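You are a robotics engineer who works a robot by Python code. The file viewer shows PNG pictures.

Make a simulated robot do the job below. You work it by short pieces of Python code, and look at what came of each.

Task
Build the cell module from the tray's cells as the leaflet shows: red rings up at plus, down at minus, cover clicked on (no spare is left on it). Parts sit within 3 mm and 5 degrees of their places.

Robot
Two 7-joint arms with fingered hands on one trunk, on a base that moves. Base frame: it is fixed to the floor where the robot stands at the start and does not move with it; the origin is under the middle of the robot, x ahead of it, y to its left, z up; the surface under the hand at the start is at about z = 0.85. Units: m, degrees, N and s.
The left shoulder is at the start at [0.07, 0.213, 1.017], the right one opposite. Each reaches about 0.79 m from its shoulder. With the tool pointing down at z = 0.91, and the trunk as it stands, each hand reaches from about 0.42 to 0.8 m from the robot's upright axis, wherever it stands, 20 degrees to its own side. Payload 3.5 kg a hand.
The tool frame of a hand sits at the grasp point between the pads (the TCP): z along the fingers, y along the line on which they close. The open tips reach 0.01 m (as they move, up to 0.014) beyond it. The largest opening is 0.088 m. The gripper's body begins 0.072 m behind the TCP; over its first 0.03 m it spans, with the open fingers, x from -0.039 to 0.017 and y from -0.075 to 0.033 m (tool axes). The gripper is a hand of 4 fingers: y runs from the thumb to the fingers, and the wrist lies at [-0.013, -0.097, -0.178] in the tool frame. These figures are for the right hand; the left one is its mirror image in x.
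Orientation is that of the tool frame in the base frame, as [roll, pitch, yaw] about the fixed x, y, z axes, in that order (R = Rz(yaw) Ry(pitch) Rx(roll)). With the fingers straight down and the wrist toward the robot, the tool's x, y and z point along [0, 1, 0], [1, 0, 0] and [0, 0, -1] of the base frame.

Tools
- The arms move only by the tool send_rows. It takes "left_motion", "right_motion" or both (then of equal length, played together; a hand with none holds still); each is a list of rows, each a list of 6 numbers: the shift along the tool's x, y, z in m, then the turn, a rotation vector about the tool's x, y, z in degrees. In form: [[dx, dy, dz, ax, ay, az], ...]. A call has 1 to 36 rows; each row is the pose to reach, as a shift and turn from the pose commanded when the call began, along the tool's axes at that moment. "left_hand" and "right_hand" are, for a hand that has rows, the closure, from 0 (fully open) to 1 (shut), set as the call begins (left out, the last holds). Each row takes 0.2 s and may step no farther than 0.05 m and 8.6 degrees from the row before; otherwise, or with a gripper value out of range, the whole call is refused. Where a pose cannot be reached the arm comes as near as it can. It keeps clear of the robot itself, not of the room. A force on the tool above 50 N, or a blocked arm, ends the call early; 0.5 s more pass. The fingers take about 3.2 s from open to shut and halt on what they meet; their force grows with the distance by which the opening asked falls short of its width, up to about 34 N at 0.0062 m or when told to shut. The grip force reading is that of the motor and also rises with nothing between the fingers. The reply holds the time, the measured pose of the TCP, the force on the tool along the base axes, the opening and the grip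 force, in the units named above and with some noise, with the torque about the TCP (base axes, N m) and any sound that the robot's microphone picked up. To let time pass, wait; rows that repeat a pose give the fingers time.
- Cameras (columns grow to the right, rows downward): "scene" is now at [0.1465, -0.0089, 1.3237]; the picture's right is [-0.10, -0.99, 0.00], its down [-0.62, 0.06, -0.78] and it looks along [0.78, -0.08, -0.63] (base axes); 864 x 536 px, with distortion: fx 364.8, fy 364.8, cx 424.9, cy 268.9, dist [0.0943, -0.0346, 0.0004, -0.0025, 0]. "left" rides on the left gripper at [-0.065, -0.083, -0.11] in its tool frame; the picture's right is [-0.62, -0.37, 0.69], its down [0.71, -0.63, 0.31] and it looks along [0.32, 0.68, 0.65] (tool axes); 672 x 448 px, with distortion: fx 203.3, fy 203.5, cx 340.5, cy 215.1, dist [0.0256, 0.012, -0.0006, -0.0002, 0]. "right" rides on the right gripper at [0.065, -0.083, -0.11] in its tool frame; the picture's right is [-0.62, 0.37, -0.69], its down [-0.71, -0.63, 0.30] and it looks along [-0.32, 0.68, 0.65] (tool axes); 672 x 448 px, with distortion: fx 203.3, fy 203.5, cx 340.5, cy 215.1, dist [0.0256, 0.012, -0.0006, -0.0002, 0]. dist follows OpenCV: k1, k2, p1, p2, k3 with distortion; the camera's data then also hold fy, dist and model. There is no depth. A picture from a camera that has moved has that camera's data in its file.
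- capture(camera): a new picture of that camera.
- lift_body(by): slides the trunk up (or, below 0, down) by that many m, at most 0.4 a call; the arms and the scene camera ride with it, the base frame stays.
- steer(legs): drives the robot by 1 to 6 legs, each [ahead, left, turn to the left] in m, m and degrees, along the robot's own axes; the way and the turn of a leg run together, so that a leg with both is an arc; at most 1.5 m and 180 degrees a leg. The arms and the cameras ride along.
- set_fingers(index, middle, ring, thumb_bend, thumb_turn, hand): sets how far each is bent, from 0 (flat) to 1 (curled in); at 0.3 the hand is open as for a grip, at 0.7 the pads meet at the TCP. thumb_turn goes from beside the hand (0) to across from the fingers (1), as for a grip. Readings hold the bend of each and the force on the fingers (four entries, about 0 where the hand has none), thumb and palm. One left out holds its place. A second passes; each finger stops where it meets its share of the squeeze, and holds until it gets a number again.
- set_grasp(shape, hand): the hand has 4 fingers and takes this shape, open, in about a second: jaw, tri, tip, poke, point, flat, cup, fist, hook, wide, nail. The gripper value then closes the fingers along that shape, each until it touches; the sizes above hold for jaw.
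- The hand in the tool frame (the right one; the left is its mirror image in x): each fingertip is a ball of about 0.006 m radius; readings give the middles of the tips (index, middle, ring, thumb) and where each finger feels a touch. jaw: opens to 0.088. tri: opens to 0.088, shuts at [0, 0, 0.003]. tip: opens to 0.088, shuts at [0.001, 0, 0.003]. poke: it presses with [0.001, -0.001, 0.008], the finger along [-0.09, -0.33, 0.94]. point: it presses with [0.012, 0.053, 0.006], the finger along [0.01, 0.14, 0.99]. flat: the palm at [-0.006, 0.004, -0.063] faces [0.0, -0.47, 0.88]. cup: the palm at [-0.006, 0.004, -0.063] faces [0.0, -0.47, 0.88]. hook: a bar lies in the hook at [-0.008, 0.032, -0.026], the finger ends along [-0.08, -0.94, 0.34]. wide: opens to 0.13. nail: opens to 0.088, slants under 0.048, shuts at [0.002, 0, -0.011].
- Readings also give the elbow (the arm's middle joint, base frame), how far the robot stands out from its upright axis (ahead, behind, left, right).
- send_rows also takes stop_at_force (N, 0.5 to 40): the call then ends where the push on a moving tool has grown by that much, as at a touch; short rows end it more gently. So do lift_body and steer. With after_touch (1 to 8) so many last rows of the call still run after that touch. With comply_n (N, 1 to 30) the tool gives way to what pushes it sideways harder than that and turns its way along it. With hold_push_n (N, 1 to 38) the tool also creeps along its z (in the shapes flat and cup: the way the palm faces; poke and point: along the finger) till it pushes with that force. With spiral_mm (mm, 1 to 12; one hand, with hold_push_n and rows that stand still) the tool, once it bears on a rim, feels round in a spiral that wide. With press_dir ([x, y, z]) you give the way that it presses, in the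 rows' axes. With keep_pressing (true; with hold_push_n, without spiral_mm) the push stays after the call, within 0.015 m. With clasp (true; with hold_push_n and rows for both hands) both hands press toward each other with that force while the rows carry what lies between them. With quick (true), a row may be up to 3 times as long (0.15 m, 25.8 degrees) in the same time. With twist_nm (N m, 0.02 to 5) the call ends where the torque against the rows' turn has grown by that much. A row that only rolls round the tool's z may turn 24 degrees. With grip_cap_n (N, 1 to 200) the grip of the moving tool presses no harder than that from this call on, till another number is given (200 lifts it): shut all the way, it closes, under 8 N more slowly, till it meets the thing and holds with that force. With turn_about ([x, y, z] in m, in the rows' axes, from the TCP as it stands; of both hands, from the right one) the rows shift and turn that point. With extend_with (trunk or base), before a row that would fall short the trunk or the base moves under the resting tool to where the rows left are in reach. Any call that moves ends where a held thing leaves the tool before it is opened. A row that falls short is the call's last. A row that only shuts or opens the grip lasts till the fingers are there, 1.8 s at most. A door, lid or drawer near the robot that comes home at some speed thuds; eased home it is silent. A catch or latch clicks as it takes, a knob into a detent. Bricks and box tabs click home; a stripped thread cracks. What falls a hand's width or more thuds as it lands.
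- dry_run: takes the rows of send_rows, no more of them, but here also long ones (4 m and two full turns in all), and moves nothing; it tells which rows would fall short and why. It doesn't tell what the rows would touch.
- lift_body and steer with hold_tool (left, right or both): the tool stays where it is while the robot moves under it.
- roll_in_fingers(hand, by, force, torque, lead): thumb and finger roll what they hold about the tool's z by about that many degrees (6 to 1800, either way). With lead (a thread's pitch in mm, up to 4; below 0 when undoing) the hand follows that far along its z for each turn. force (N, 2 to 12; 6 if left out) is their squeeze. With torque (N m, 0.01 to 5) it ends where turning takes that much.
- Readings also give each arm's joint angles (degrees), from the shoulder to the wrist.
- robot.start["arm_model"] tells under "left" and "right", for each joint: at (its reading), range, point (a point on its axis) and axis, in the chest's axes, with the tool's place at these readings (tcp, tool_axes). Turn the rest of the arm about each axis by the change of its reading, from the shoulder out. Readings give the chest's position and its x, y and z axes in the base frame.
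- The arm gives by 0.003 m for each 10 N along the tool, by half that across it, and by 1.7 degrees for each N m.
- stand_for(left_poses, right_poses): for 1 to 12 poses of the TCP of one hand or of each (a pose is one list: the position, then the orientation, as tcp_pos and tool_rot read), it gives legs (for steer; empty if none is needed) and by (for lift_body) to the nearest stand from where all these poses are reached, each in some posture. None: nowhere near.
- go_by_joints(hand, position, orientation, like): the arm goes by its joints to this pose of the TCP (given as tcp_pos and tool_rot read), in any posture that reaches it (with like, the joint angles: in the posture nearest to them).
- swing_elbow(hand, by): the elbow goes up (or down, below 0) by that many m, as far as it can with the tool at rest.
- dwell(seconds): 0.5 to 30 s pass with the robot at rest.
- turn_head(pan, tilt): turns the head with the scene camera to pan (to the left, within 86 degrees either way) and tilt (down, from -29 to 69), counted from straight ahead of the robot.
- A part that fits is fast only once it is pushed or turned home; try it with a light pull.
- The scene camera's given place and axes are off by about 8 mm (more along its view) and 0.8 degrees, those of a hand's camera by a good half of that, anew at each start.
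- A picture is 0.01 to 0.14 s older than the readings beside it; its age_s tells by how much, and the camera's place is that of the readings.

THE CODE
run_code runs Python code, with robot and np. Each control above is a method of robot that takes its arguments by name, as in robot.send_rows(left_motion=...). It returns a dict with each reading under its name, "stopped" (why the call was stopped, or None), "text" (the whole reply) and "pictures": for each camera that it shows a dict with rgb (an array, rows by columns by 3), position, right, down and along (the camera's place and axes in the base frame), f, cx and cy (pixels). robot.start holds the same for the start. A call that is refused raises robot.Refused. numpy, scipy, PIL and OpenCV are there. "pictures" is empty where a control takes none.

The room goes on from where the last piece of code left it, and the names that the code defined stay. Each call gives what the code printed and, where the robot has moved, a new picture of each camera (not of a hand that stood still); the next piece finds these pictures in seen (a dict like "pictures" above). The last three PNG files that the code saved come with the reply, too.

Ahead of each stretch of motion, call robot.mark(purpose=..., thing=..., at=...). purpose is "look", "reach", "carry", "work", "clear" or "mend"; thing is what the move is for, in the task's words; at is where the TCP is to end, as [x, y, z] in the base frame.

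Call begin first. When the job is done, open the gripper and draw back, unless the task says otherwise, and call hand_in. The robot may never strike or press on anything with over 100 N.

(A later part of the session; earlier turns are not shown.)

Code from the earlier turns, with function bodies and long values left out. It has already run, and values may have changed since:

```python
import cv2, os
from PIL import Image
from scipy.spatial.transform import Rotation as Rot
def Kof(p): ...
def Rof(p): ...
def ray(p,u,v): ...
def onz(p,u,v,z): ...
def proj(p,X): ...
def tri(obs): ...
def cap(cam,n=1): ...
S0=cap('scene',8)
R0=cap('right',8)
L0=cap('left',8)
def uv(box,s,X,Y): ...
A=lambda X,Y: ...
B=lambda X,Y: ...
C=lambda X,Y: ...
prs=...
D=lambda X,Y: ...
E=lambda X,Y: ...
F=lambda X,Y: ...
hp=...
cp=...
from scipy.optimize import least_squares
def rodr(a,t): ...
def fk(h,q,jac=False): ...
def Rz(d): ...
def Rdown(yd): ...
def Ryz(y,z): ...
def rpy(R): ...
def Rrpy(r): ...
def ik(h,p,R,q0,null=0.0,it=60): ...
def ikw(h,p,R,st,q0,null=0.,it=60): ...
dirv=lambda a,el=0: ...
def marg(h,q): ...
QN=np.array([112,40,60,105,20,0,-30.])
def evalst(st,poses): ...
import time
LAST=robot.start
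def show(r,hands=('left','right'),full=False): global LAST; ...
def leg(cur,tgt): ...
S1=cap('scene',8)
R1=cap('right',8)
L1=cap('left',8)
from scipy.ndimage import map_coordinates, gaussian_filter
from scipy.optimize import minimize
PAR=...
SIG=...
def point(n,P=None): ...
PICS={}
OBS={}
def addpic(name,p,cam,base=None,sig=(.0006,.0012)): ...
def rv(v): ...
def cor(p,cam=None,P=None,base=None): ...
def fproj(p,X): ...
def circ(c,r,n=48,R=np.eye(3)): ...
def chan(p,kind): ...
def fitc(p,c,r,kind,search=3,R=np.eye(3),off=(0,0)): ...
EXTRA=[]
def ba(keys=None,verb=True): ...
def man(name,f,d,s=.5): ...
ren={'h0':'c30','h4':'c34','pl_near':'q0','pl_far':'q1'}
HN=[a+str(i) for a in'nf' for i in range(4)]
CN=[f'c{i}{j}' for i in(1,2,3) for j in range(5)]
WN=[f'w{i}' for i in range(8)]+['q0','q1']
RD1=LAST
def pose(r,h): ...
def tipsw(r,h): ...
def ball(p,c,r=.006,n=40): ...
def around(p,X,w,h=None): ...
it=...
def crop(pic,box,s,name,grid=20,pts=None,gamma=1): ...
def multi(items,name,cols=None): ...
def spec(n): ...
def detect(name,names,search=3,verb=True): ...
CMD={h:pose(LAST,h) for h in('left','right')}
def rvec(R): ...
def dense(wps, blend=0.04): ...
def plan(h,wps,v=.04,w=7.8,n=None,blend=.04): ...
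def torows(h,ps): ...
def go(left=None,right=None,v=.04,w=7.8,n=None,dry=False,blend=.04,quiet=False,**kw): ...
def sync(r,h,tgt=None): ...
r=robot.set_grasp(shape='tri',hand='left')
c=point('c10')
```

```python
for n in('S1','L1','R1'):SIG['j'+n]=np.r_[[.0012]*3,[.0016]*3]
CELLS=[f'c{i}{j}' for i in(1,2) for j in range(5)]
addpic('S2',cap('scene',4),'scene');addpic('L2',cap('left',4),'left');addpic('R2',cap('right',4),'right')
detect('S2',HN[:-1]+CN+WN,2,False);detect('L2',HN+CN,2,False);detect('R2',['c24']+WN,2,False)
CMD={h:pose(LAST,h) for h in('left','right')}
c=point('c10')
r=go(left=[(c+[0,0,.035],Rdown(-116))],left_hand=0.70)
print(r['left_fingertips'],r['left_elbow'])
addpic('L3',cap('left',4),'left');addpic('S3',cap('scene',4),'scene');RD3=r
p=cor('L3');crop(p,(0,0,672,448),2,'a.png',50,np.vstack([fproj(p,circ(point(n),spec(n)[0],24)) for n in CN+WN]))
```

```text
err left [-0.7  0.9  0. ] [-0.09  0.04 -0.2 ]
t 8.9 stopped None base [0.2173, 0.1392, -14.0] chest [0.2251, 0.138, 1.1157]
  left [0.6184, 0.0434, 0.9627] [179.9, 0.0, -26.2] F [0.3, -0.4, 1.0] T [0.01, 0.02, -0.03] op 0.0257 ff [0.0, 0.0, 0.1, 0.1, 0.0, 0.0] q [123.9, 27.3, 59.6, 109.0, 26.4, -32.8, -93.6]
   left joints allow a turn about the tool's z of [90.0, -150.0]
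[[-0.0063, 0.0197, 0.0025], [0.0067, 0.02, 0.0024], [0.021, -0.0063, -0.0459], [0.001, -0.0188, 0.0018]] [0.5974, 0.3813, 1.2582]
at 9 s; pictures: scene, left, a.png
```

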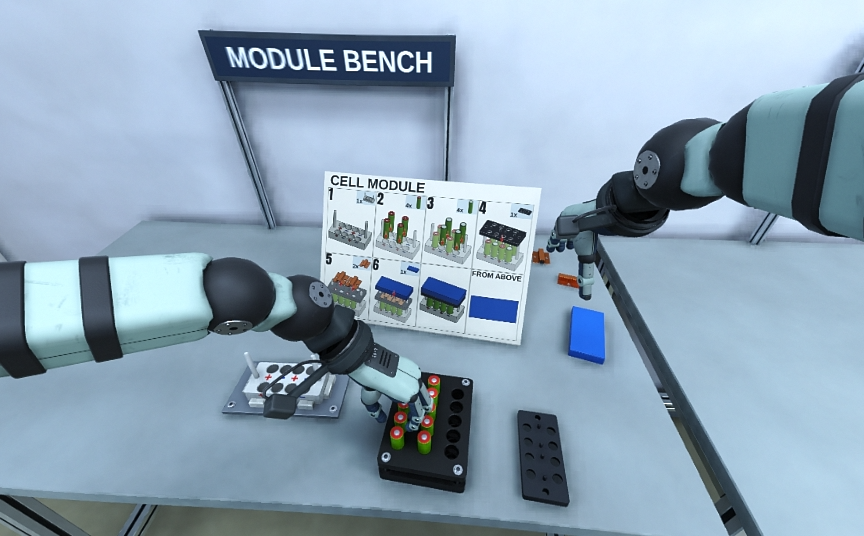

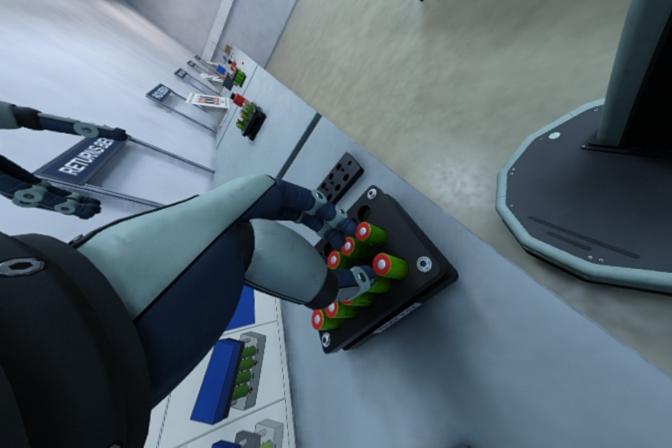

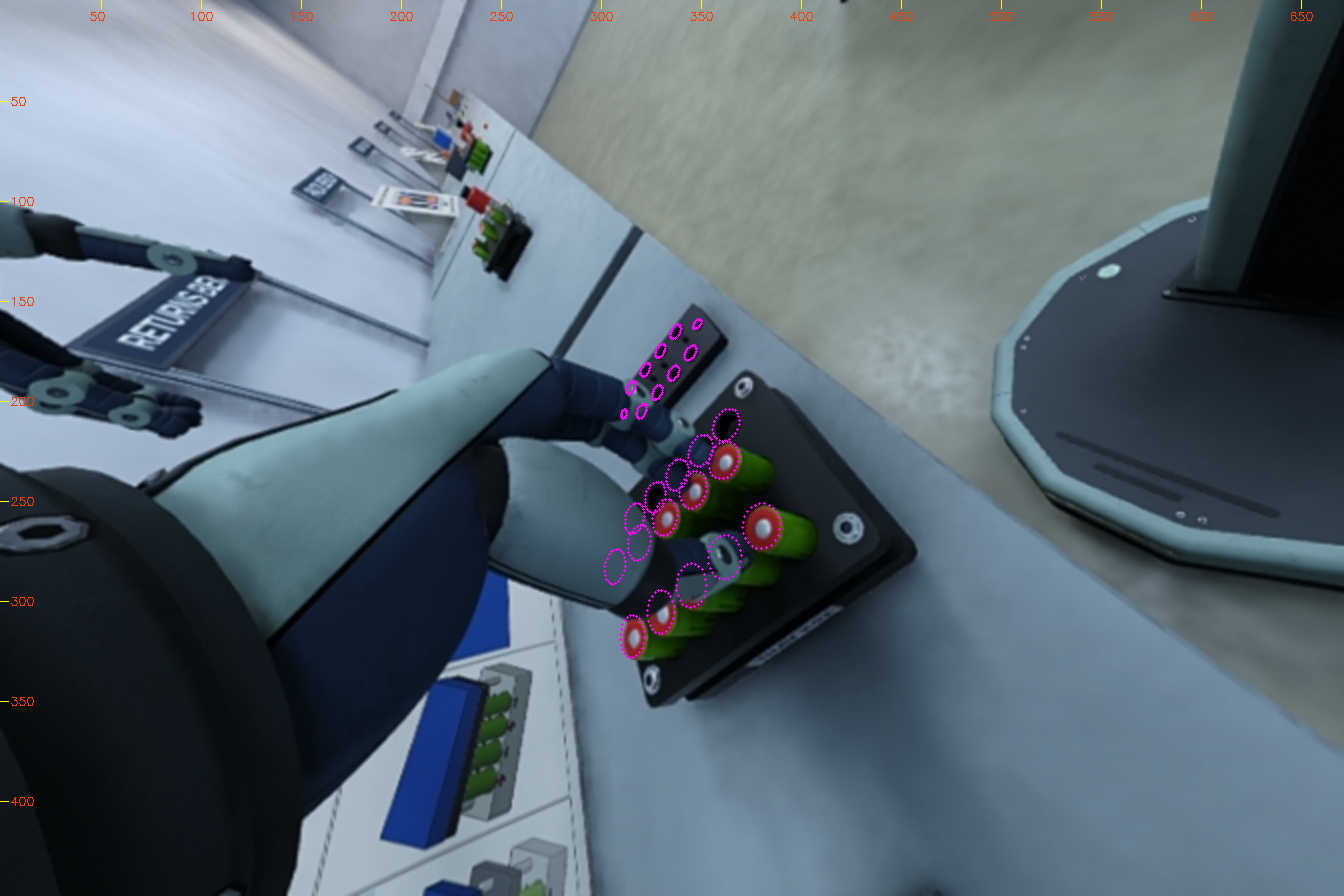

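```python
detect('L3','c10 c14 c20 c21 c22 c30 w0 w1 w4 w5 w6 q0'.split(),2);detect('S3','c10 c20 c21 c30 c31 c32 c33 c34 f0 f1'.split()+WN,2)
t=time.time();ba();print(time.time()-t,point('c10'))
it=[]
for nm in('L3','S3'):
    p=cor(nm);T=tipsw(RD3,'left');pts=np.vstack([ball(p,t) for t in T[[0,1,3]]]+[fproj(p,circ(point('c10'),.0092))])
    it+=[(p,around(p,T[[0,1,3]],100,100),7,pts,.6)]
multi(it,'a.png')
c=crop(PICS['L3'],(360,285,440,345),10,None,0,gamma=.7);Image.fromarray(c).rotate(-35).save('b.png')
```

```text
L3 c10(1.4,1.1 r9.2 s5.4) Xc14(0.8,1.8 r9.9 s3.8) c20(1.4,1.1 r9.2 s5.5) Xc21(1.4,1.2 r9.2 s4.8) c22(1.2,1.2 r9.4 s5.7) c30(1.2,1.0 r10.0 s2.7) Xw0(1.0,1.0 r6.0 s3.9) Xw1(1.0,0.9 r6.0 s3.6) Xw4(0.7,0.7 r6.2 s4.0) Xw5(0.9,0.6 r6.1 s4.0) w6(0.6,0.4 r6.5 s3.8) Xq0(0.9,1.1 r3.8 s4.0)
S3 c10(-0.0,-0.0 r9.4 s6.5) c20(0.0,-0.1 r9.3 s6.5) c21(0.0,-0.1 r9.3 s5.2) c30(0.1,-0.1 r9.8 s3.2) c31(0.1,0.1 r9.8 s3.1) c32(-0.0,-0.2 r9.6 s3.1) c33(0.1,-0.2 r9.8 s3.1) c34(-0.1,-0.1 r9.7 s3.2) f0(-0.2,-0.1 r9.5 s8.4) f1(0.2,0.4 r9.9 s6.6) w0(-0.0,-0.2 r6.7 s2.1) Xw1(0.0,-0.7 r6.1 s2.0) w2(0.1,-0.2 r6.5 s2.2) w3(-0.1,-0.2 r6.6 s2.3) w4(0.0,0.1 r6.8 s2.3) w5(-0.0,-0.1 r6.7 s2.5) w6(-0.2,-0.0 r6.8 s2.6) w7(-0.0,-0.3 r6.5 s2.3) Xq0(0.4,-1.1 r3.3 s3.2) Xq1(0.0,-0.3 r3.8 s3.9)
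{'S0': 0.35, 'R0': 0.29, 'L0': 0.36, 'S1': 0.28, 'R1': 0.39, 'L1': 0.26, 'S2': 0.28, 'L2': 0.26, 'R2': 0.51, 'L3': 0.39, 'S3': 0.45}
hold [  0.7959   0.1859   0.885  -23.3514] +- [0.0011 0.0012 0.0033 0.2885]
hg [0.0225 0.036 ] +- [0.0001 0.0002]
tray [  0.6409  -0.0127   0.9267 -28.8891] +- [0.001  0.0013 0.0031 0.2571]
tg [0.0225 0.0385 0.027 ] +- [0.0001 0.0002 0.0002]
plate [  0.5548  -0.1573   0.8672 -27.8005] +- [0.0015 0.0018 0.0032 0.251 ]
post [0.0531] +- [0.0003]
scene [ 0.0045  0.0036 -0.0013  0.0091 -0.009  -0.0003] +- [0.0014 0.0024 0.0021 0.0019 0.0037 0.003 ]
left [-0.0038  0.0005  0.0034 -0.0009  0.001  -0.0005] +- [0.002  0.0012 0.0019 0.0034 0.0021 0.0033]
right [ 0.0011  0.0008 -0.0003 -0.0015  0.0026  0.0011] +- [0.0022 0.0018 0.0022 0.0037 0.0033 0.0035]
b0 [-0.0003  0.0001 -0.0008] +- [0.0013 0.0012 0.0011]
4.652208089828491 [0.62   0.0427 0.9267]
at 9 s; pictures: a.png, b.png
```

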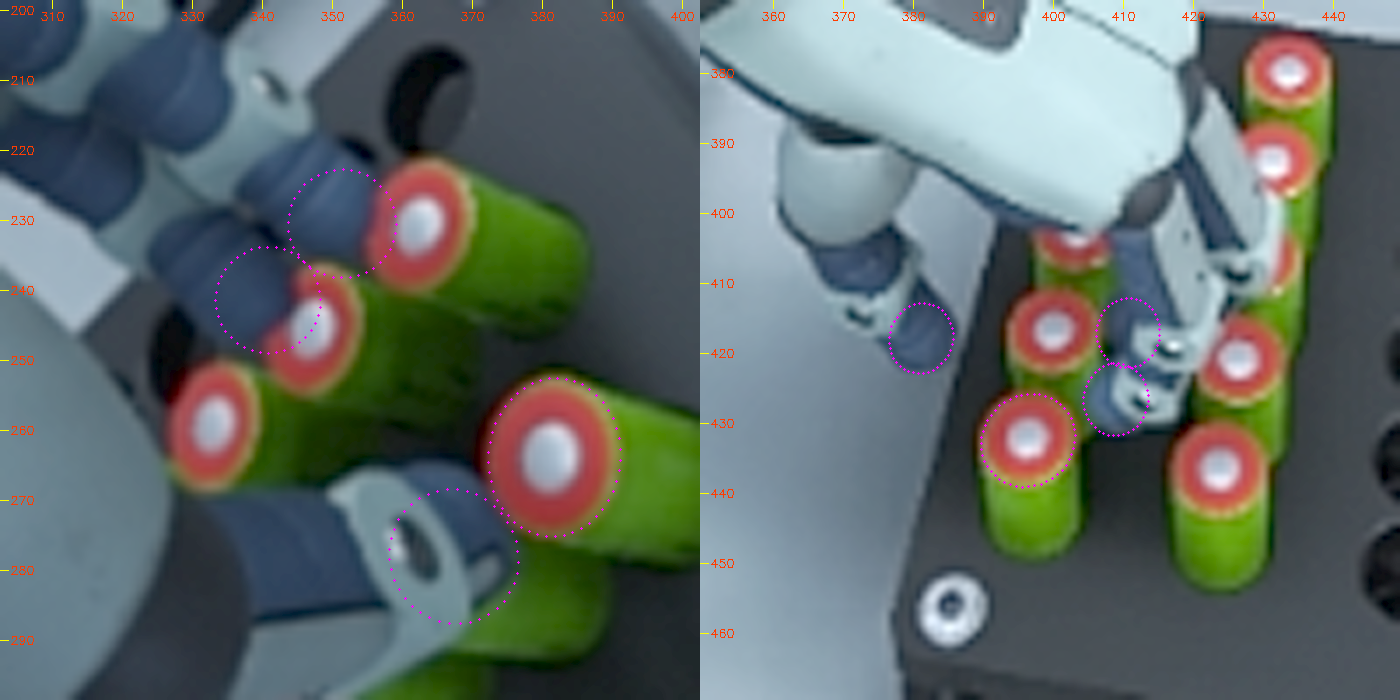

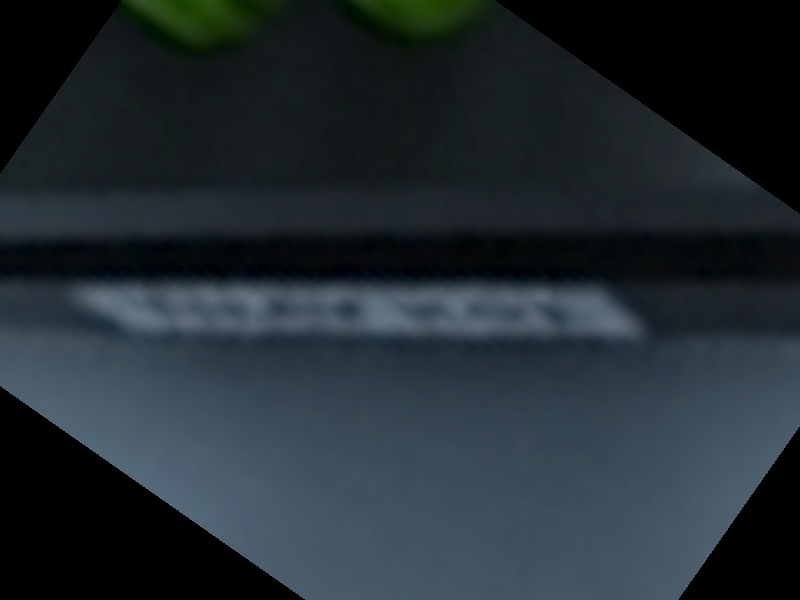

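```python
c=point('c10');Rg=Rdown(-117)
r=go(left=[(c+[0,0,.018],Rg,.01),(c+[0,0,-.009],Rg)],v=.008,stop_at_force=6)
print(r['left_fingertips'])
def grip(h,val,n=1,**kw):
    r=robot.send_rows(**{h+'_motion':[[0]*6]*n,h+'_hand':val},**kw);sync(r,h,CMD[h]);show(r,(h,));print('  tips',r[h+'_fingertips']);return r
if r['stopped'] is None:
    r=grip('left',1.0,grip_cap_n=12);print(r['text'])
    L4=cap('left',3);crop(L4,(290,190,410,310),7,'a.png',10,gamma=.6)
```

```text
err left [0.5 0.2 6.2] [-0.27  0.14 -0.2 ]
t 11.5 stopped stopped in row 8 (left hand): the force on the tool changed by as much as was asked; the commanded pose now lies on the row's line, as far along as the tool got base [0.2173, 0.1392, -14.0] chest [0.2253, 0.1379, 1.1156]
  left [0.6205, 0.0429, 0.9239] [179.7, 0.0, -27.2] F [0.6, 0.0, 0.8] T [-0.03, 0.01, 0.01] op 0.0257 ff [0.0, 1.2, 0.1, 0.0, 0.1, 0.1] q [119.8, 25.9, 56.6, 108.4, 23.8, -29.5, -97.1]
   left_touch [None, [0.0051, 0.0317, 0.001], None, None]
   left joints allow a turn about the tool's z of [90.0, -150.0]
   stopped in row 8 (left hand) the force on the tool changed by as much as was asked; the commanded pose now lies on the row's line, as far along as the tool got
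[[-0.0063, 0.0197, 0.0025], [0.0067, 0.02, 0.0024], [0.021, -0.0063, -0.0459], [0.001, -0.0188, 0.0018]]
at 12 s; pictures: scene, left
```

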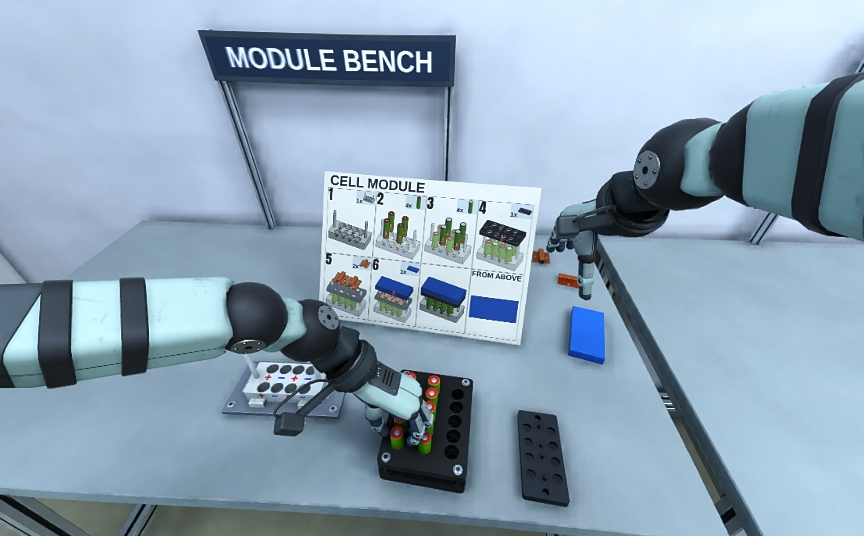

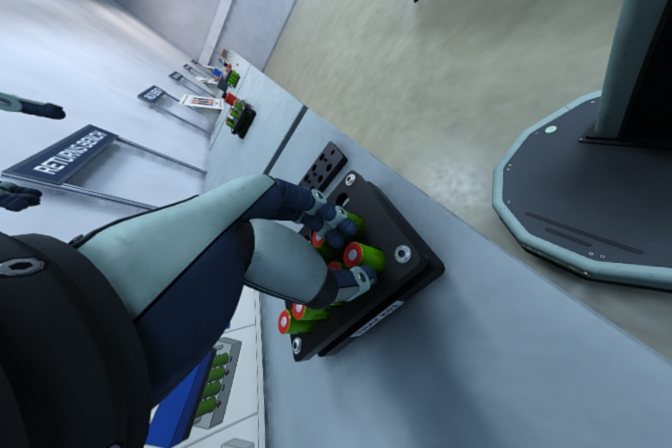

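```python
RD4=r
addpic('L4',cap('left',4),'left');addpic('S4',cap('scene',4),'scene')
def detect(name,names,search=3,verb=True):
    p=cor(name);o=[];H,W=p['rgb'].shape[:2]
    for n in names:
        r,k=spec(n);c2=fproj(p,point(n))[0];e=fproj(p,circ(point(n),r))
        if (point(n)-p['position'])@p['along']<.03 or e.min()<2 or e[:,0].max()>W-3 or e[:,1].max()>H-3:continue
        u,rr,s=fitc(p,point(n),r,k,search);ok=abs(rr/r-1)<.07 and s>(4.5 if (k=='red' or n[0] in'nf') else 1.6)
        if ok:OBS[name][n]=(u,.25)
        else:OBS[name].pop(n,None)
        o.append(('' if ok else 'X')+f'{n}({u[0]-c2[0]:.1f},{u[1]-c2[1]:.1f} r{rr*1000:.1f} s{s:.1f})')
    if verb:print(name,' '.join(o))
detect('L4','c10 c14 w0 w1 w4 w5 w6'.split(),3)
EXTRA.append(lambda P:np.array([(P['tray'][2]-.9233)/.0012]))
ba()
p,R=pose(RD3,'left')
for n,a,b in[('thumb hub',(360.5,277.5),(372,414)),('index dip',(340.5,211),(412,426.5))]:
    X,e=tri([(cor('L3'),*a),(cor('S3'),*b)]);print(n,R.T@(X-p),e)
p,R=pose(RD4,'left')
for n in('c10','c11','c20','c21'):print(n,R.T@(point(n)-p))
it=[]
for nm in('L4','S4'):
    p=cor(nm);T=tipsw(RD4,'left');pts=np.vstack([ball(p,t) for t in T[[0,1,3]]]+[fproj(p,circ(point(n),.0092)) for n in('c10','c20')])
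    it+=[(p,around(p,T[[0,1,3]],100,100),7,pts,.6)]
multi(it,'a.png')
```

```text
L4 Xc10(1.5,0.7 r9.0 s3.3) Xc14(1.4,-0.6 r8.9 s3.0) Xw0(1.3,0.7 r5.9 s3.9) Xw1(1.3,0.7 r5.8 s3.7) Xw4(1.0,0.3 r6.1 s4.2) Xw5(1.1,0.2 r6.1 s4.1) w6(0.7,0.2 r6.5 s3.8)
{'S0': 0.36, 'R0': 0.29, 'L0': 0.36, 'S1': 0.28, 'R1': 0.39, 'L1': 0.26, 'S2': 0.28, 'L2': 0.27, 'R2': 0.51, 'L3': 0.38, 'S3': 0.45, 'L4': 0.25}
hold [  0.7965   0.186    0.8819 -23.3594] +- [0.001  0.0012 0.0014 0.2888]
hg [0.0225 0.0361] +- [0.0001 0.0002]
tray [  0.641   -0.0131   0.9237 -28.8958] +- [0.001  0.0011 0.0011 0.2575]
tg [0.0226 0.0386 0.0271] +- [0.0001 0.0002 0.0002]
plate [  0.5547  -0.1582   0.864  -27.8097] +- [0.0015 0.0016 0.0012 0.2515]
post [0.0532] +- [0.0002]
scene [ 0.0048  0.0052 -0.0007  0.0089 -0.0089 -0.0003] +- [0.0014 0.0017 0.0018 0.0019 0.0037 0.003 ]
left [-0.0024  0.0012  0.0047 -0.0009  0.0009 -0.0006] +- [0.0012 0.001  0.0011 0.0034 0.002  0.0032]
right [ 0.0001  0.0018  0.0016 -0.0019  0.0027  0.0008] +- [0.0018 0.0016 0.0013 0.0037 0.0033 0.0034]
b0 [-0.001 -0.    -0.001] +- [0.0012 0.0012 0.0011]
thumb hub [-0.007  -0.027  -0.0169] [7.202644787678526e-05, 7.202644787661335e-05]
index dip [-0.0148  0.0258 -0.0117] [3.70338928846913e-05, 3.703389288466381e-05]
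c10 [-0.0001  0.0006  0.0002]
c11 [0.0225 0.0013 0.0002]
c20 [-0.0012  0.0391  0.0004]
c21 [0.0214 0.0397 0.0004]
at 12 s; pictures: a.png
```

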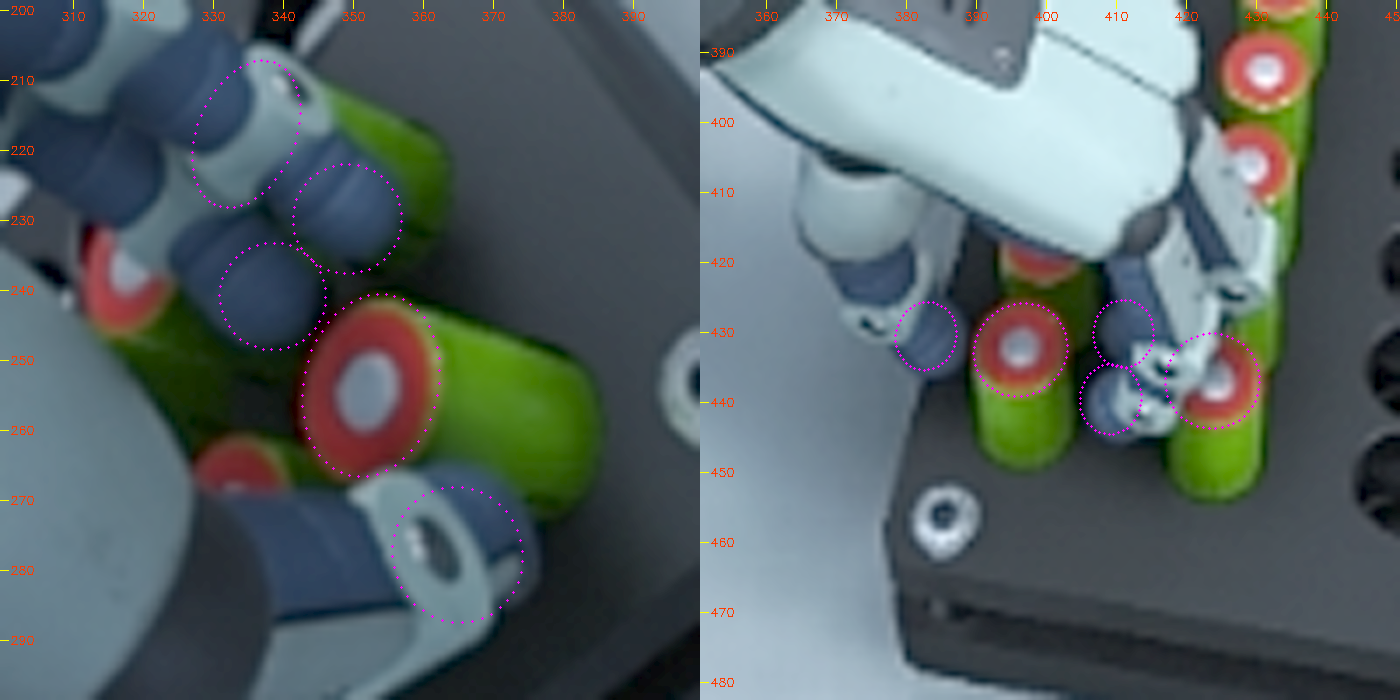

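```python
c=point('c10');Rg=Rdown(-112)
r=go(left=[(c-Rg@[0,.001,0]+[0,0,-.004],Rg)],n=3,left_hand=0.77,stop_at_force=6)
print(r['left_fingertips'])
if r['stopped'] is None:
    r=grip('left',1.0,grip_cap_n=12)
    L5=cap('left',3);crop(L5,(290,190,410,310),7,'a.png',10,fproj(cor(L5,'left'),circ(c,.0092)),gamma=.6)
```

```text
err left [-2.2  0.3 -1.6] [0.3 0.2 0.2]
t 12.6 stopped None base [0.2173, 0.1391, -14.0] chest [0.2253, 0.1377, 1.1156]
  left [0.6183, 0.0436, 0.9181] [-179.8, 0.3, -21.8] F [-0.7, 0.4, 0.2] T [-0.01, 0.01, 0.02] op 0.0174 ff [0.0, 0.2, 0.0, 0.1, 0.1, 0.0] q [119.6, 26.8, 56.6, 110.7, 24.3, -24.7, -92.6]
   left joints allow a turn about the tool's z of [100.0, -140.0]
[[-0.0076, 0.0169, 0.0044], [0.008, 0.0168, 0.004], [0.0214, -0.0054, -0.0473], [-0.0002, -0.0201, 0.0036]]
  err left [-0.4 -0.2  0.5] [-0.13 -0.06  0.  ]
t 13.9 stopped None base [0.2173, 0.1392, -14.0] chest [0.225, 0.1379, 1.1157]
  left [0.6179, 0.0434, 0.9186] [-179.9, 0.2, -21.8] F [0.4, 0.7, -1.2] T [-0.02, 0.04, -0.03] op 0.0117 ff [5.0, 5.3, 0.1, 0.0, 9.6, 0.1] q [119.6, 26.8, 56.6, 110.7, 24.2, -24.7, -92.6]
   left_mean force [-0.22, -0.23, 0.09]
   left_touch [[-0.0058, 0.0082, 0.0034], [0.006, 0.0087, 0.0032], None, [0.0013, -0.0075, 0.0018]]
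   right_mean force [0.18, 0.09, 0.05]
   left joints allow a turn about the tool's z of [100.0, -140.0]
  tips [[-0.0066, 0.0094, 0.0025], [0.0083, 0.0118, 0.0031], [0.0209, -0.0058, -0.0507], [-0.0005, -0.0119, 0.0023]]
at 14 s; pictures: scene, left, a.png
```

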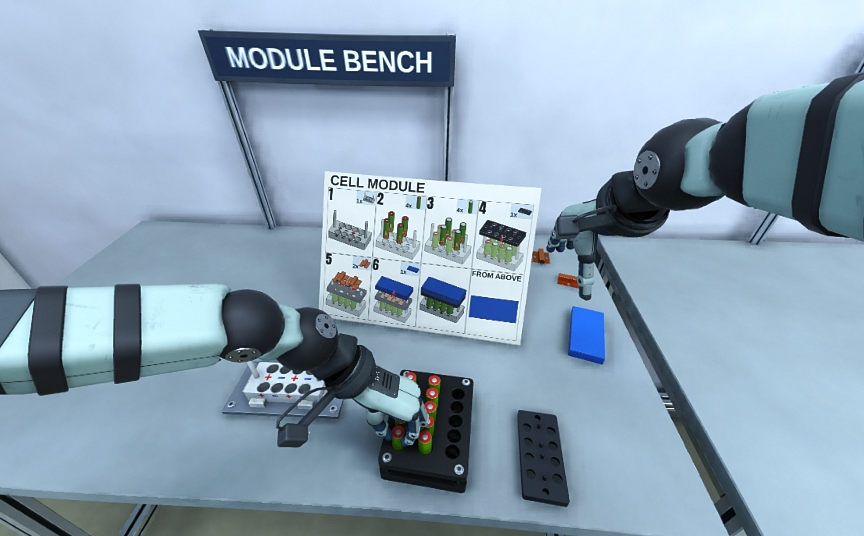

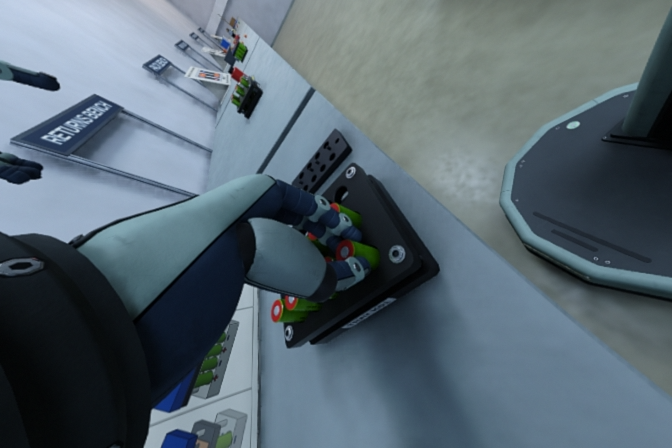

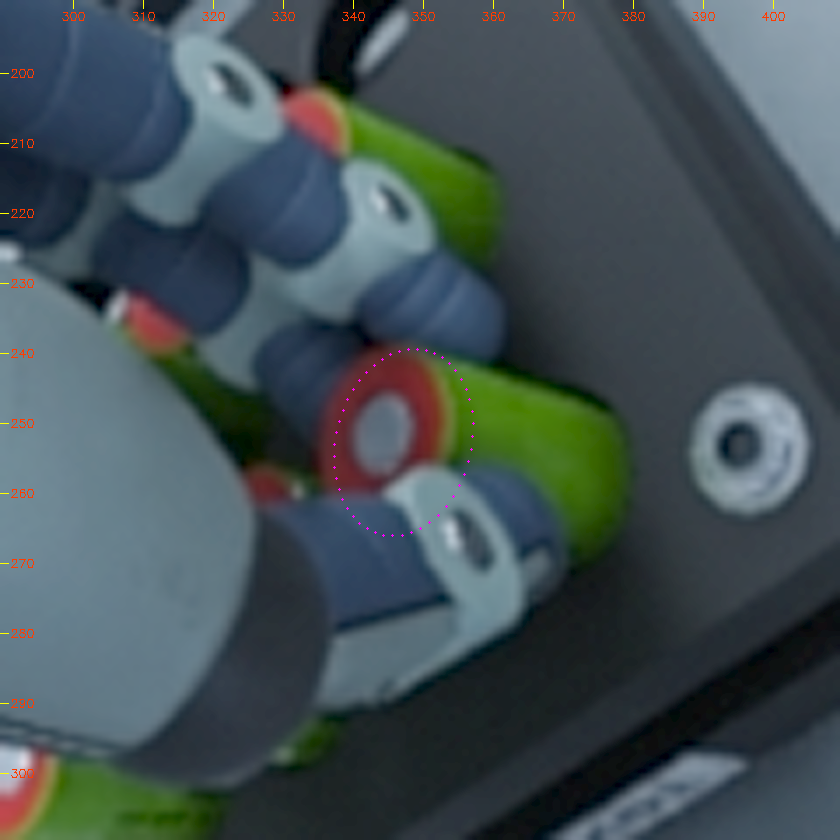

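```python
def L(x):return [round(float(a),4) for a in x]
def cellc(r,h):
    T=np.array([t for t in r[h+'_touch'] if t is not None]);s=least_squares(lambda c:np.linalg.norm(T[:,:2]-c,axis=1)-.009,[0,0]);return np.r_[s.x,T[:,2].mean()]
Z=np.array([0,0,1.]);Rh=Rdown(-23.4);tg=point('n0')
robot.mark(purpose='carry',thing='cell, red ring up, to a plus pocket',at=L(tg+.042*Z))
p0,R0c=CMD['left']
r=go(left=[(p0+.072*Z,R0c,.028),(tg+.105*Z-Rh@[0,.0015,0],Rh,.03),(tg+.072*Z-Rh@[0,.0015,0],Rh)],v=.03)
print(cellc(r,'left'));RD5=r
addpic('L5',cap('left',4),'left');addpic('S5',cap('scene',4),'scene')
it=[];P_,R_=pose(r,'left');cc=cellc(r,'left')
for nm in('L5','S5'):
    p=cor(nm);pts=np.vstack([fproj(p,circ(point(n),.0096,30)) for n in HN]+[fproj(p,circ(P_+R_@[cc[0],cc[1],z],.0092,30)) for z in(-.007,.058)])
    it+=[(p,around(p,[tg+.03*Z,point('n2')],120,120),6,pts,.8)]
multi(it,'a.png')
```

```text
err left [-102.1 -107.    36.1] [ -0.01  -0.15 -52.4 ]
t 15.8 stopped stopped in row 8 (left hand): the held thing left the tool; the commanded pose is now the measured one base [0.2173, 0.1392, -14.0] chest [0.2247, 0.1374, 1.1159]
  left [0.6899, 0.1178, 0.99] [179.9, -0.1, 14.2] F [-0.5, 0.0, 0.2] T [-0.02, 0.02, -0.03] op 0.0021 ff [0.0, 0.0, 0.1, 0.0, 0.0, 0.0] q [132.6, 42.6, 55.9, 116.4, 35.2, -16.3, -69.4]
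   left joints allow a turn about the tool's z of [140.0, -140.0]
   stopped in row 8 (left hand) the held thing left the tool; the commanded pose is now the measured one
Traceback (most recent call last):
  File "code18", line 9, in <module>
    print(cellc(r,'left'));RD5=r
          ~~~~~^^^^^^^^^^
  File "code18", line 4, in cellc
    T=np.array([t for t in r[h+'_touch'] if t is not None]);s=least_squares(lambda c:np.linalg.norm(T[:,:2]-c,axis=1)-.009,[0,0]);return np.r_[s.x,T[:,2].mean()]
                           ~^^^^^^^^^^^^
KeyError: 'left_touch'
at 16 s; pictures: scene, left
```

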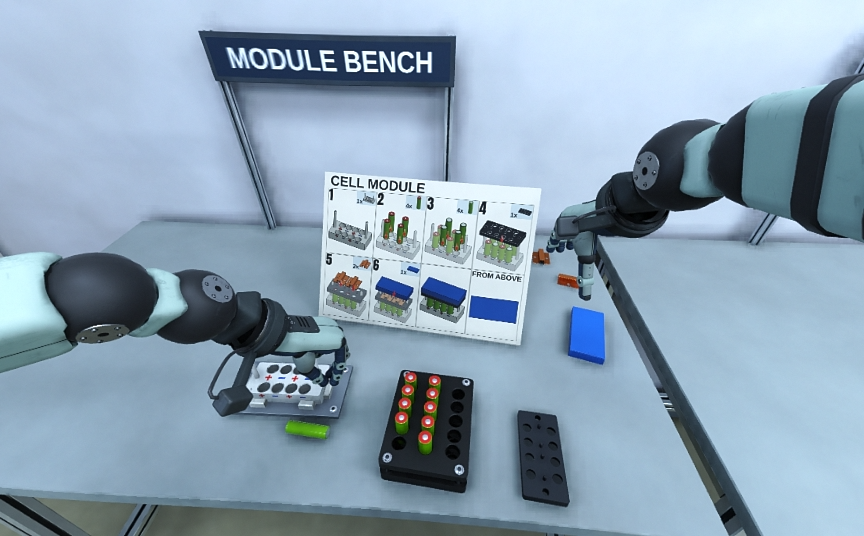

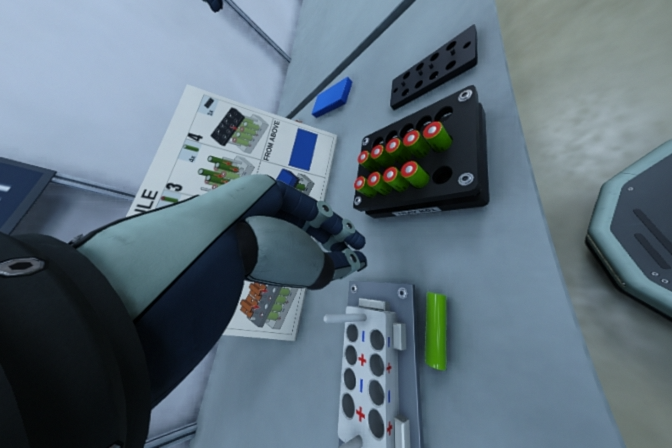

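```python
print(r['text']);RD5=r
a=cap('left');b=cap('left',4);s=cap('scene',4)
addpic('L5',b,'left');addpic('S5',s,'scene')
multi([(seen['left'],(380,270,490,400),5,None),(b,(380,270,490,400),5,None)],'a.png')
crop(s,(260,395,360,460),10,'b.png',10)
sv=CMD['left'];CMD['left']=(p0,R0c)
for p,R in plan('left',[(p0+.072*Z,R0c,.028),(tg+.105*Z,Rh,.03),(tg+.072*Z,Rh)],.03):print(((p-p0)*1000).round(1),rpy(R).round(1))
CMD['left']=sv
```

```text
time: 15.8
left_tcp_pos: [0.6899, 0.1178, 0.99]
left_tool_rot: [179.9, -0.1, 14.2]
left_wrist_force: [-0.5, 0.0, 0.2]
left_torque: [-0.02, 0.02, -0.03]
left_opening: 0.0021
left_finger_force: 0.1
left_shape: tri
left_bend: [0.68, 0.69, 0.96, 0.69, 1.0]
left_finger forces: [0.0, 0.0, 0.1, 0.0, 0.0, 0.0]
left_fingertips: [[-0.0076, 0.0073, 0.0042], [0.0075, 0.0073, 0.0029], [0.0204, -0.0058, -0.0484], [0.0003, -0.0074, 0.001]]
left_joint angles: [132.6, 42.6, 55.9, 116.4, 35.2, -16.3, -69.4]
left_elbow: [0.5607, 0.4574, 1.2623]
right_tcp_pos: [0.6616, -0.2136, 1.1138]
right_tool_rot: [-179.9, 0.0, 76.1]
right_wrist_force: [0.1, 0.0, -1.1]
right_torque: [-0.03, 0.02, -0.05]
right_opening: 0.0878
right_finger_force: 0.0
right_shape: jaw
right_bend: [0.3, 0.3, 0.3, 0.3, 0.97]
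right_finger forces: [0.0, 0.1, 0.0, 0.0, 0.0, 0.1]
right_fingertips: [[0.0043, 0.0494, 0.0019], [-0.0089, 0.0501, 0.004], [-0.0239, 0.0494, -0.0003], [-0.0001, -0.0503, 0.001]]
right_joint angles: [169.8, -8.9, -17.9, 109.7, -20.8, -24.0, 2.7]
right_elbow: [0.3239, -0.0693, 1.4008]
left joints allow a turn about the tool's z of: [140.0, -140.0]
trunk travel left (down, up): [-0.681, 0.159]
robot x, y, heading: [0.2173, 0.1392, -14.0]
stands out: [0.574, 0.265, 0.47, 0.292]
chest position: [0.2247, 0.1374, 1.1159]
chest axes: [[0.9706, -0.2409, -0.0027], [0.2408, 0.9706, -0.0009], [0.0028, 0.0003, 1.0]]
head pan, tilt: [-5.7, 38.7]
stopped in row 8 (left hand): the held thing left the tool; the commanded pose is now the measured one
[ 0.   0.  11.6] [-179.9    0.2  -21.8]
[ 0.   0.  34.9] [-179.9    0.2  -21.8]
[ 3.7  3.8 62.9] [-179.8    0.2  -20. ]
[18.5 19.1 71.6] [-179.8    0.2  -12.5]
[33.5 34.5 71.3] [-179.8    0.2   -4.9]
[48.5 50.  71.1] [-179.8    0.2    2.7]
[63.5 65.5 70.8] [-179.9    0.1   10.2]
[78.5 80.9 70.5] [-179.9    0.1   17.8]
[93.5 96.4 70.2] [-179.9    0.1   25.3]
[108.5 111.8  69.9] [-179.9    0.1   32.9]
[123.4 127.3  69.6] [-179.9    0.    40.5]
[138.4 142.8  69.3] [-179.9    0.    48. ]
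[153.4 158.2  69. ] [-180.     0.    55.6]
[168.4 173.7  63.2] [-180.     0.    63.2]
[174.9 180.3  45.8] [-180.     0.    66.4]
[175.2 180.7  35.6] [-180.     0.    66.6]
at 16 s; pictures: a.png, b.png
```

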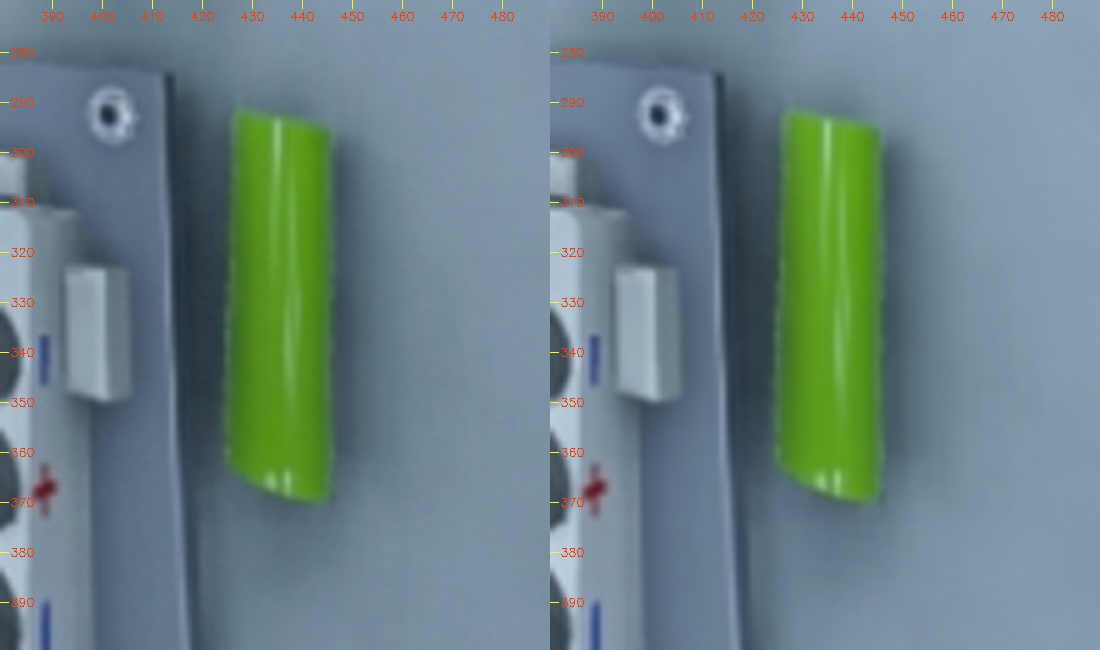

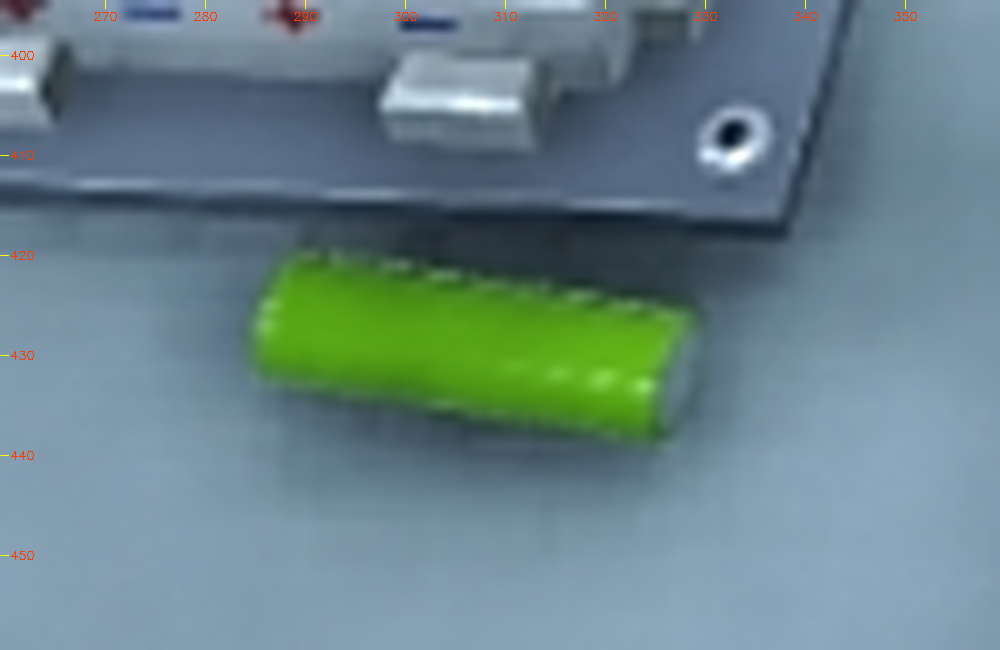

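```python
detect('L5',HN+'c11 c12 c13 c14 c20 c21 c22 c23 c24 e10'.split()+WN,3);detect('S5','n1 n2 n3 f0 f1 c11 c12 c13 c14 c20 c21 c22 c23 c24 e10 c30 c31 c32 c33 c34'.split()+WN,2)
ba()
def green(p):
    im=p['rgb'].astype(float);return im[...,1]-im[...,2]
def cylout(p,c,a,r=.0092,Ln=.065):
    R=Ryz([.31,.52,.79],a);q=np.vstack([fproj(p,circ(c+s*R[:,2]*Ln/2,r,48,R)) for s in(-1,1)]);return cv2.convexHull(q.astype(np.float32))
def contour(p,box,thr=None,s=6):
    x0,y0,x1,y1=box;g=cv2.resize(green(p)[y0:y1,x0:x1],None,fx=s,fy=s,interpolation=cv2.INTER_CUBIC);thr=thr or .35*np.percentile(g,99)
    cs,_=cv2.findContours((g>thr).astype(np.uint8),cv2.RETR_EXTERNAL,cv2.CHAIN_APPROX_NONE);c=max(cs,key=len)[::8,0];return (c+.5)/s-.5+[x0,y0]
vs=[(cor('L5'),contour(PICS['L5'],(415,280,460,380))),(cor('S5'),contour(PICS['S5'],(275,410,340,450)))]
def rs(x):return np.array([cv2.pointPolygonTest(h,(float(u),float(v)),True) for p,c in vs for h in[cylout(p,x[:3],dirv(x[3]),x[4],x[5])] for u,v in c])
s=least_squares(rs,[*onz(vs[1][0],307,429,.86),62,.0092,.065],diff_step=1e-3,x_scale=[.001,.001,.001,1,.001,.001],loss='soft_l1');print(s.x,np.std(s.fun));LY=s.x
p=cor('L5');ax=dirv(LY[3]);un=dirv(LY[3]-90)
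for n,q in{'plateR':onz(p,412,284.5,.855),'plateM':onz(p,416,370,.855),'blockR':onz(p,400.5,323.5,.865),'holdR':onz(p,386,311,.882)}.items():print(n,(q-LY[:3])@un,(q-LY[:3])@ax)
for tl in(0,10,20):
    R=rodr(un,np.radians(tl))@Rdown(LY[3]-90);print(tl,R[:,2]);g=LY[:3]-.012*ax
    print(ikw('right',g,R,(0.2247,0.1374,-14,1.116),QN,1.)[:2])
```

```text
L5 n0(0.5,3.0 r9.5 s6.6) n1(0.4,2.5 r9.5 s6.4) n2(0.4,2.3 r9.5 s6.5) n3(0.5,2.0 r9.6 s6.5) f0(0.2,2.3 r9.5 s6.5) f1(0.3,2.0 r9.4 s7.1) f2(0.3,1.9 r9.4 s6.8) f3(0.3,1.8 r9.4 s6.5) c11(0.8,-0.0 r9.4 s6.6) c12(0.5,0.1 r9.4 s6.5) c13(0.4,0.1 r9.4 s6.4) Xc14(1.8,0.0 r7.9 s4.4) c20(0.4,0.1 r9.3 s6.5) c21(0.4,0.0 r9.4 s6.4) c22(0.3,0.2 r9.4 s6.4) c23(0.3,0.4 r9.3 s6.4) Xc24(1.8,0.2 r7.8 s4.7) e10(1.1,-0.2 r10.0 s2.5) w0(0.5,1.0 r6.2 s4.0) Xw1(0.4,0.9 r6.2 s3.9) Xw2(0.4,0.9 r6.1 s3.8) Xw3(0.3,0.9 r6.1 s3.5) Xw4(0.6,0.8 r6.1 s4.2) Xw5(0.4,1.0 r6.2 s3.9) Xw6(0.3,0.7 r6.1 s3.7) w7(0.3,0.7 r6.3 s3.8) Xq0(0.5,1.0 r4.0 s4.3) q1(-0.1,1.2 r4.4 s3.2)
S5 n1(0.1,-0.0 r9.4 s7.9) n2(0.1,-0.1 r9.4 s8.5) n3(0.0,-0.0 r9.5 s8.1) f0(-0.1,-0.0 r9.5 s8.3) f1(0.1,0.1 r9.4 s8.8) c11(0.8,0.4 r9.3 s7.6) c12(0.8,0.2 r9.3 s7.7) c13(0.6,0.2 r9.4 s7.6) c14(0.4,0.2 r9.5 s6.7) c20(0.8,-0.0 r9.3 s7.5) c21(0.8,0.1 r9.3 s7.7) c22(0.7,0.1 r9.5 s7.6) c23(0.6,0.1 r9.4 s7.4) c24(0.5,0.1 r9.3 s7.6) e10(1.0,0.4 r9.7 s3.0) c30(1.1,-0.0 r9.9 s3.2) c31(0.8,0.1 r9.9 s3.2) c32(0.8,-0.1 r9.8 s3.3) c33(0.6,-0.1 r9.8 s3.1) c34(0.5,-0.1 r9.8 s3.2) w0(0.0,0.1 r6.7 s2.2) w1(0.2,-0.4 r6.2 s2.1) w2(0.1,0.1 r6.7 s2.2) w3(-0.0,0.0 r6.6 s2.4) w4(0.1,0.2 r6.8 s2.3) w5(0.1,0.1 r6.7 s2.5) w6(0.0,0.1 r6.7 s2.6) w7(0.1,-0.0 r6.6 s2.3) Xq0(0.4,-1.0 r3.3 s3.1) Xq1(0.1,-0.1 r3.9 s3.8)
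{'S0': 0.37, 'R0': 0.29, 'L0': 0.39, 'S1': 0.29, 'R1': 0.42, 'L1': 0.28, 'S2': 0.33, 'L2': 0.36, 'R2': 0.5, 'L3': 0.69, 'S3': 0.48, 'L4': 0.12, 'L5': 0.59, 'S5': 0.71}
hold [  0.7963   0.187    0.8822 -23.4042] +- [0.0009 0.0011 0.0013 0.2683]
hg [0.0225 0.036 ] +- [0.0001 0.0001]
tray [  0.6411  -0.0117   0.924  -28.7547] +- [0.001  0.0009 0.0012 0.2534]
tg [0.0225 0.0383 0.0271] +- [0.0001 0.0001 0.0002]
plate [  0.5556  -0.1562   0.864  -27.7466] +- [0.0014 0.0013 0.0012 0.2476]
post [0.0531] +- [0.0002]
scene [ 0.0033  0.0063  0.001   0.0097 -0.0094 -0.0003] +- [0.0013 0.0016 0.0016 0.0016 0.0036 0.0029]
left [-0.0016  0.0023  0.0054 -0.     -0.0009 -0.0008] +- [0.0011 0.0008 0.001  0.0032 0.0018 0.0031]
right [-0.002   0.0012  0.0015  0.0005  0.0029  0.0015] +- [0.0016 0.0015 0.0013 0.0036 0.0032 0.0033]
b0 [ 0.0002 -0.0001 -0.0002] +- [0.001  0.0012 0.001 ]
[ 0.7058  0.1673  0.8648 60.6346  0.0084  0.0627] 0.4206549044883429
plateR 0.031153251154201703 -0.03640699278872104
plateM 0.02241966530111047 0.04579959514593301
blockR 0.03711066250202892 0.006680061487236768
holdR 0.04606591677539731 -0.003915818307716426
0 [ 0.  0. -1.]
(array([103.3524, -23.    ,  73.1845,  74.8534,  84.    ,  16.2687,  23.4691]), np.float64(0.01342837012488606))
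10 [ 0.0852  0.1513 -0.9848]
(array([112.2461, -23.    ,  63.8853,  85.4767,  70.5802,  12.3922,  37.9499]), np.float64(8.77065507157297e-11))
20 [ 0.1677  0.2981 -0.9397]
(array([112.2643, -17.4118,  62.8733,  95.0243,  64.3345,  21.762 ,  45.5416]), np.float64(1.4990859940953284e-16))
at 16 s; pictures: none, as the robot has not moved
```

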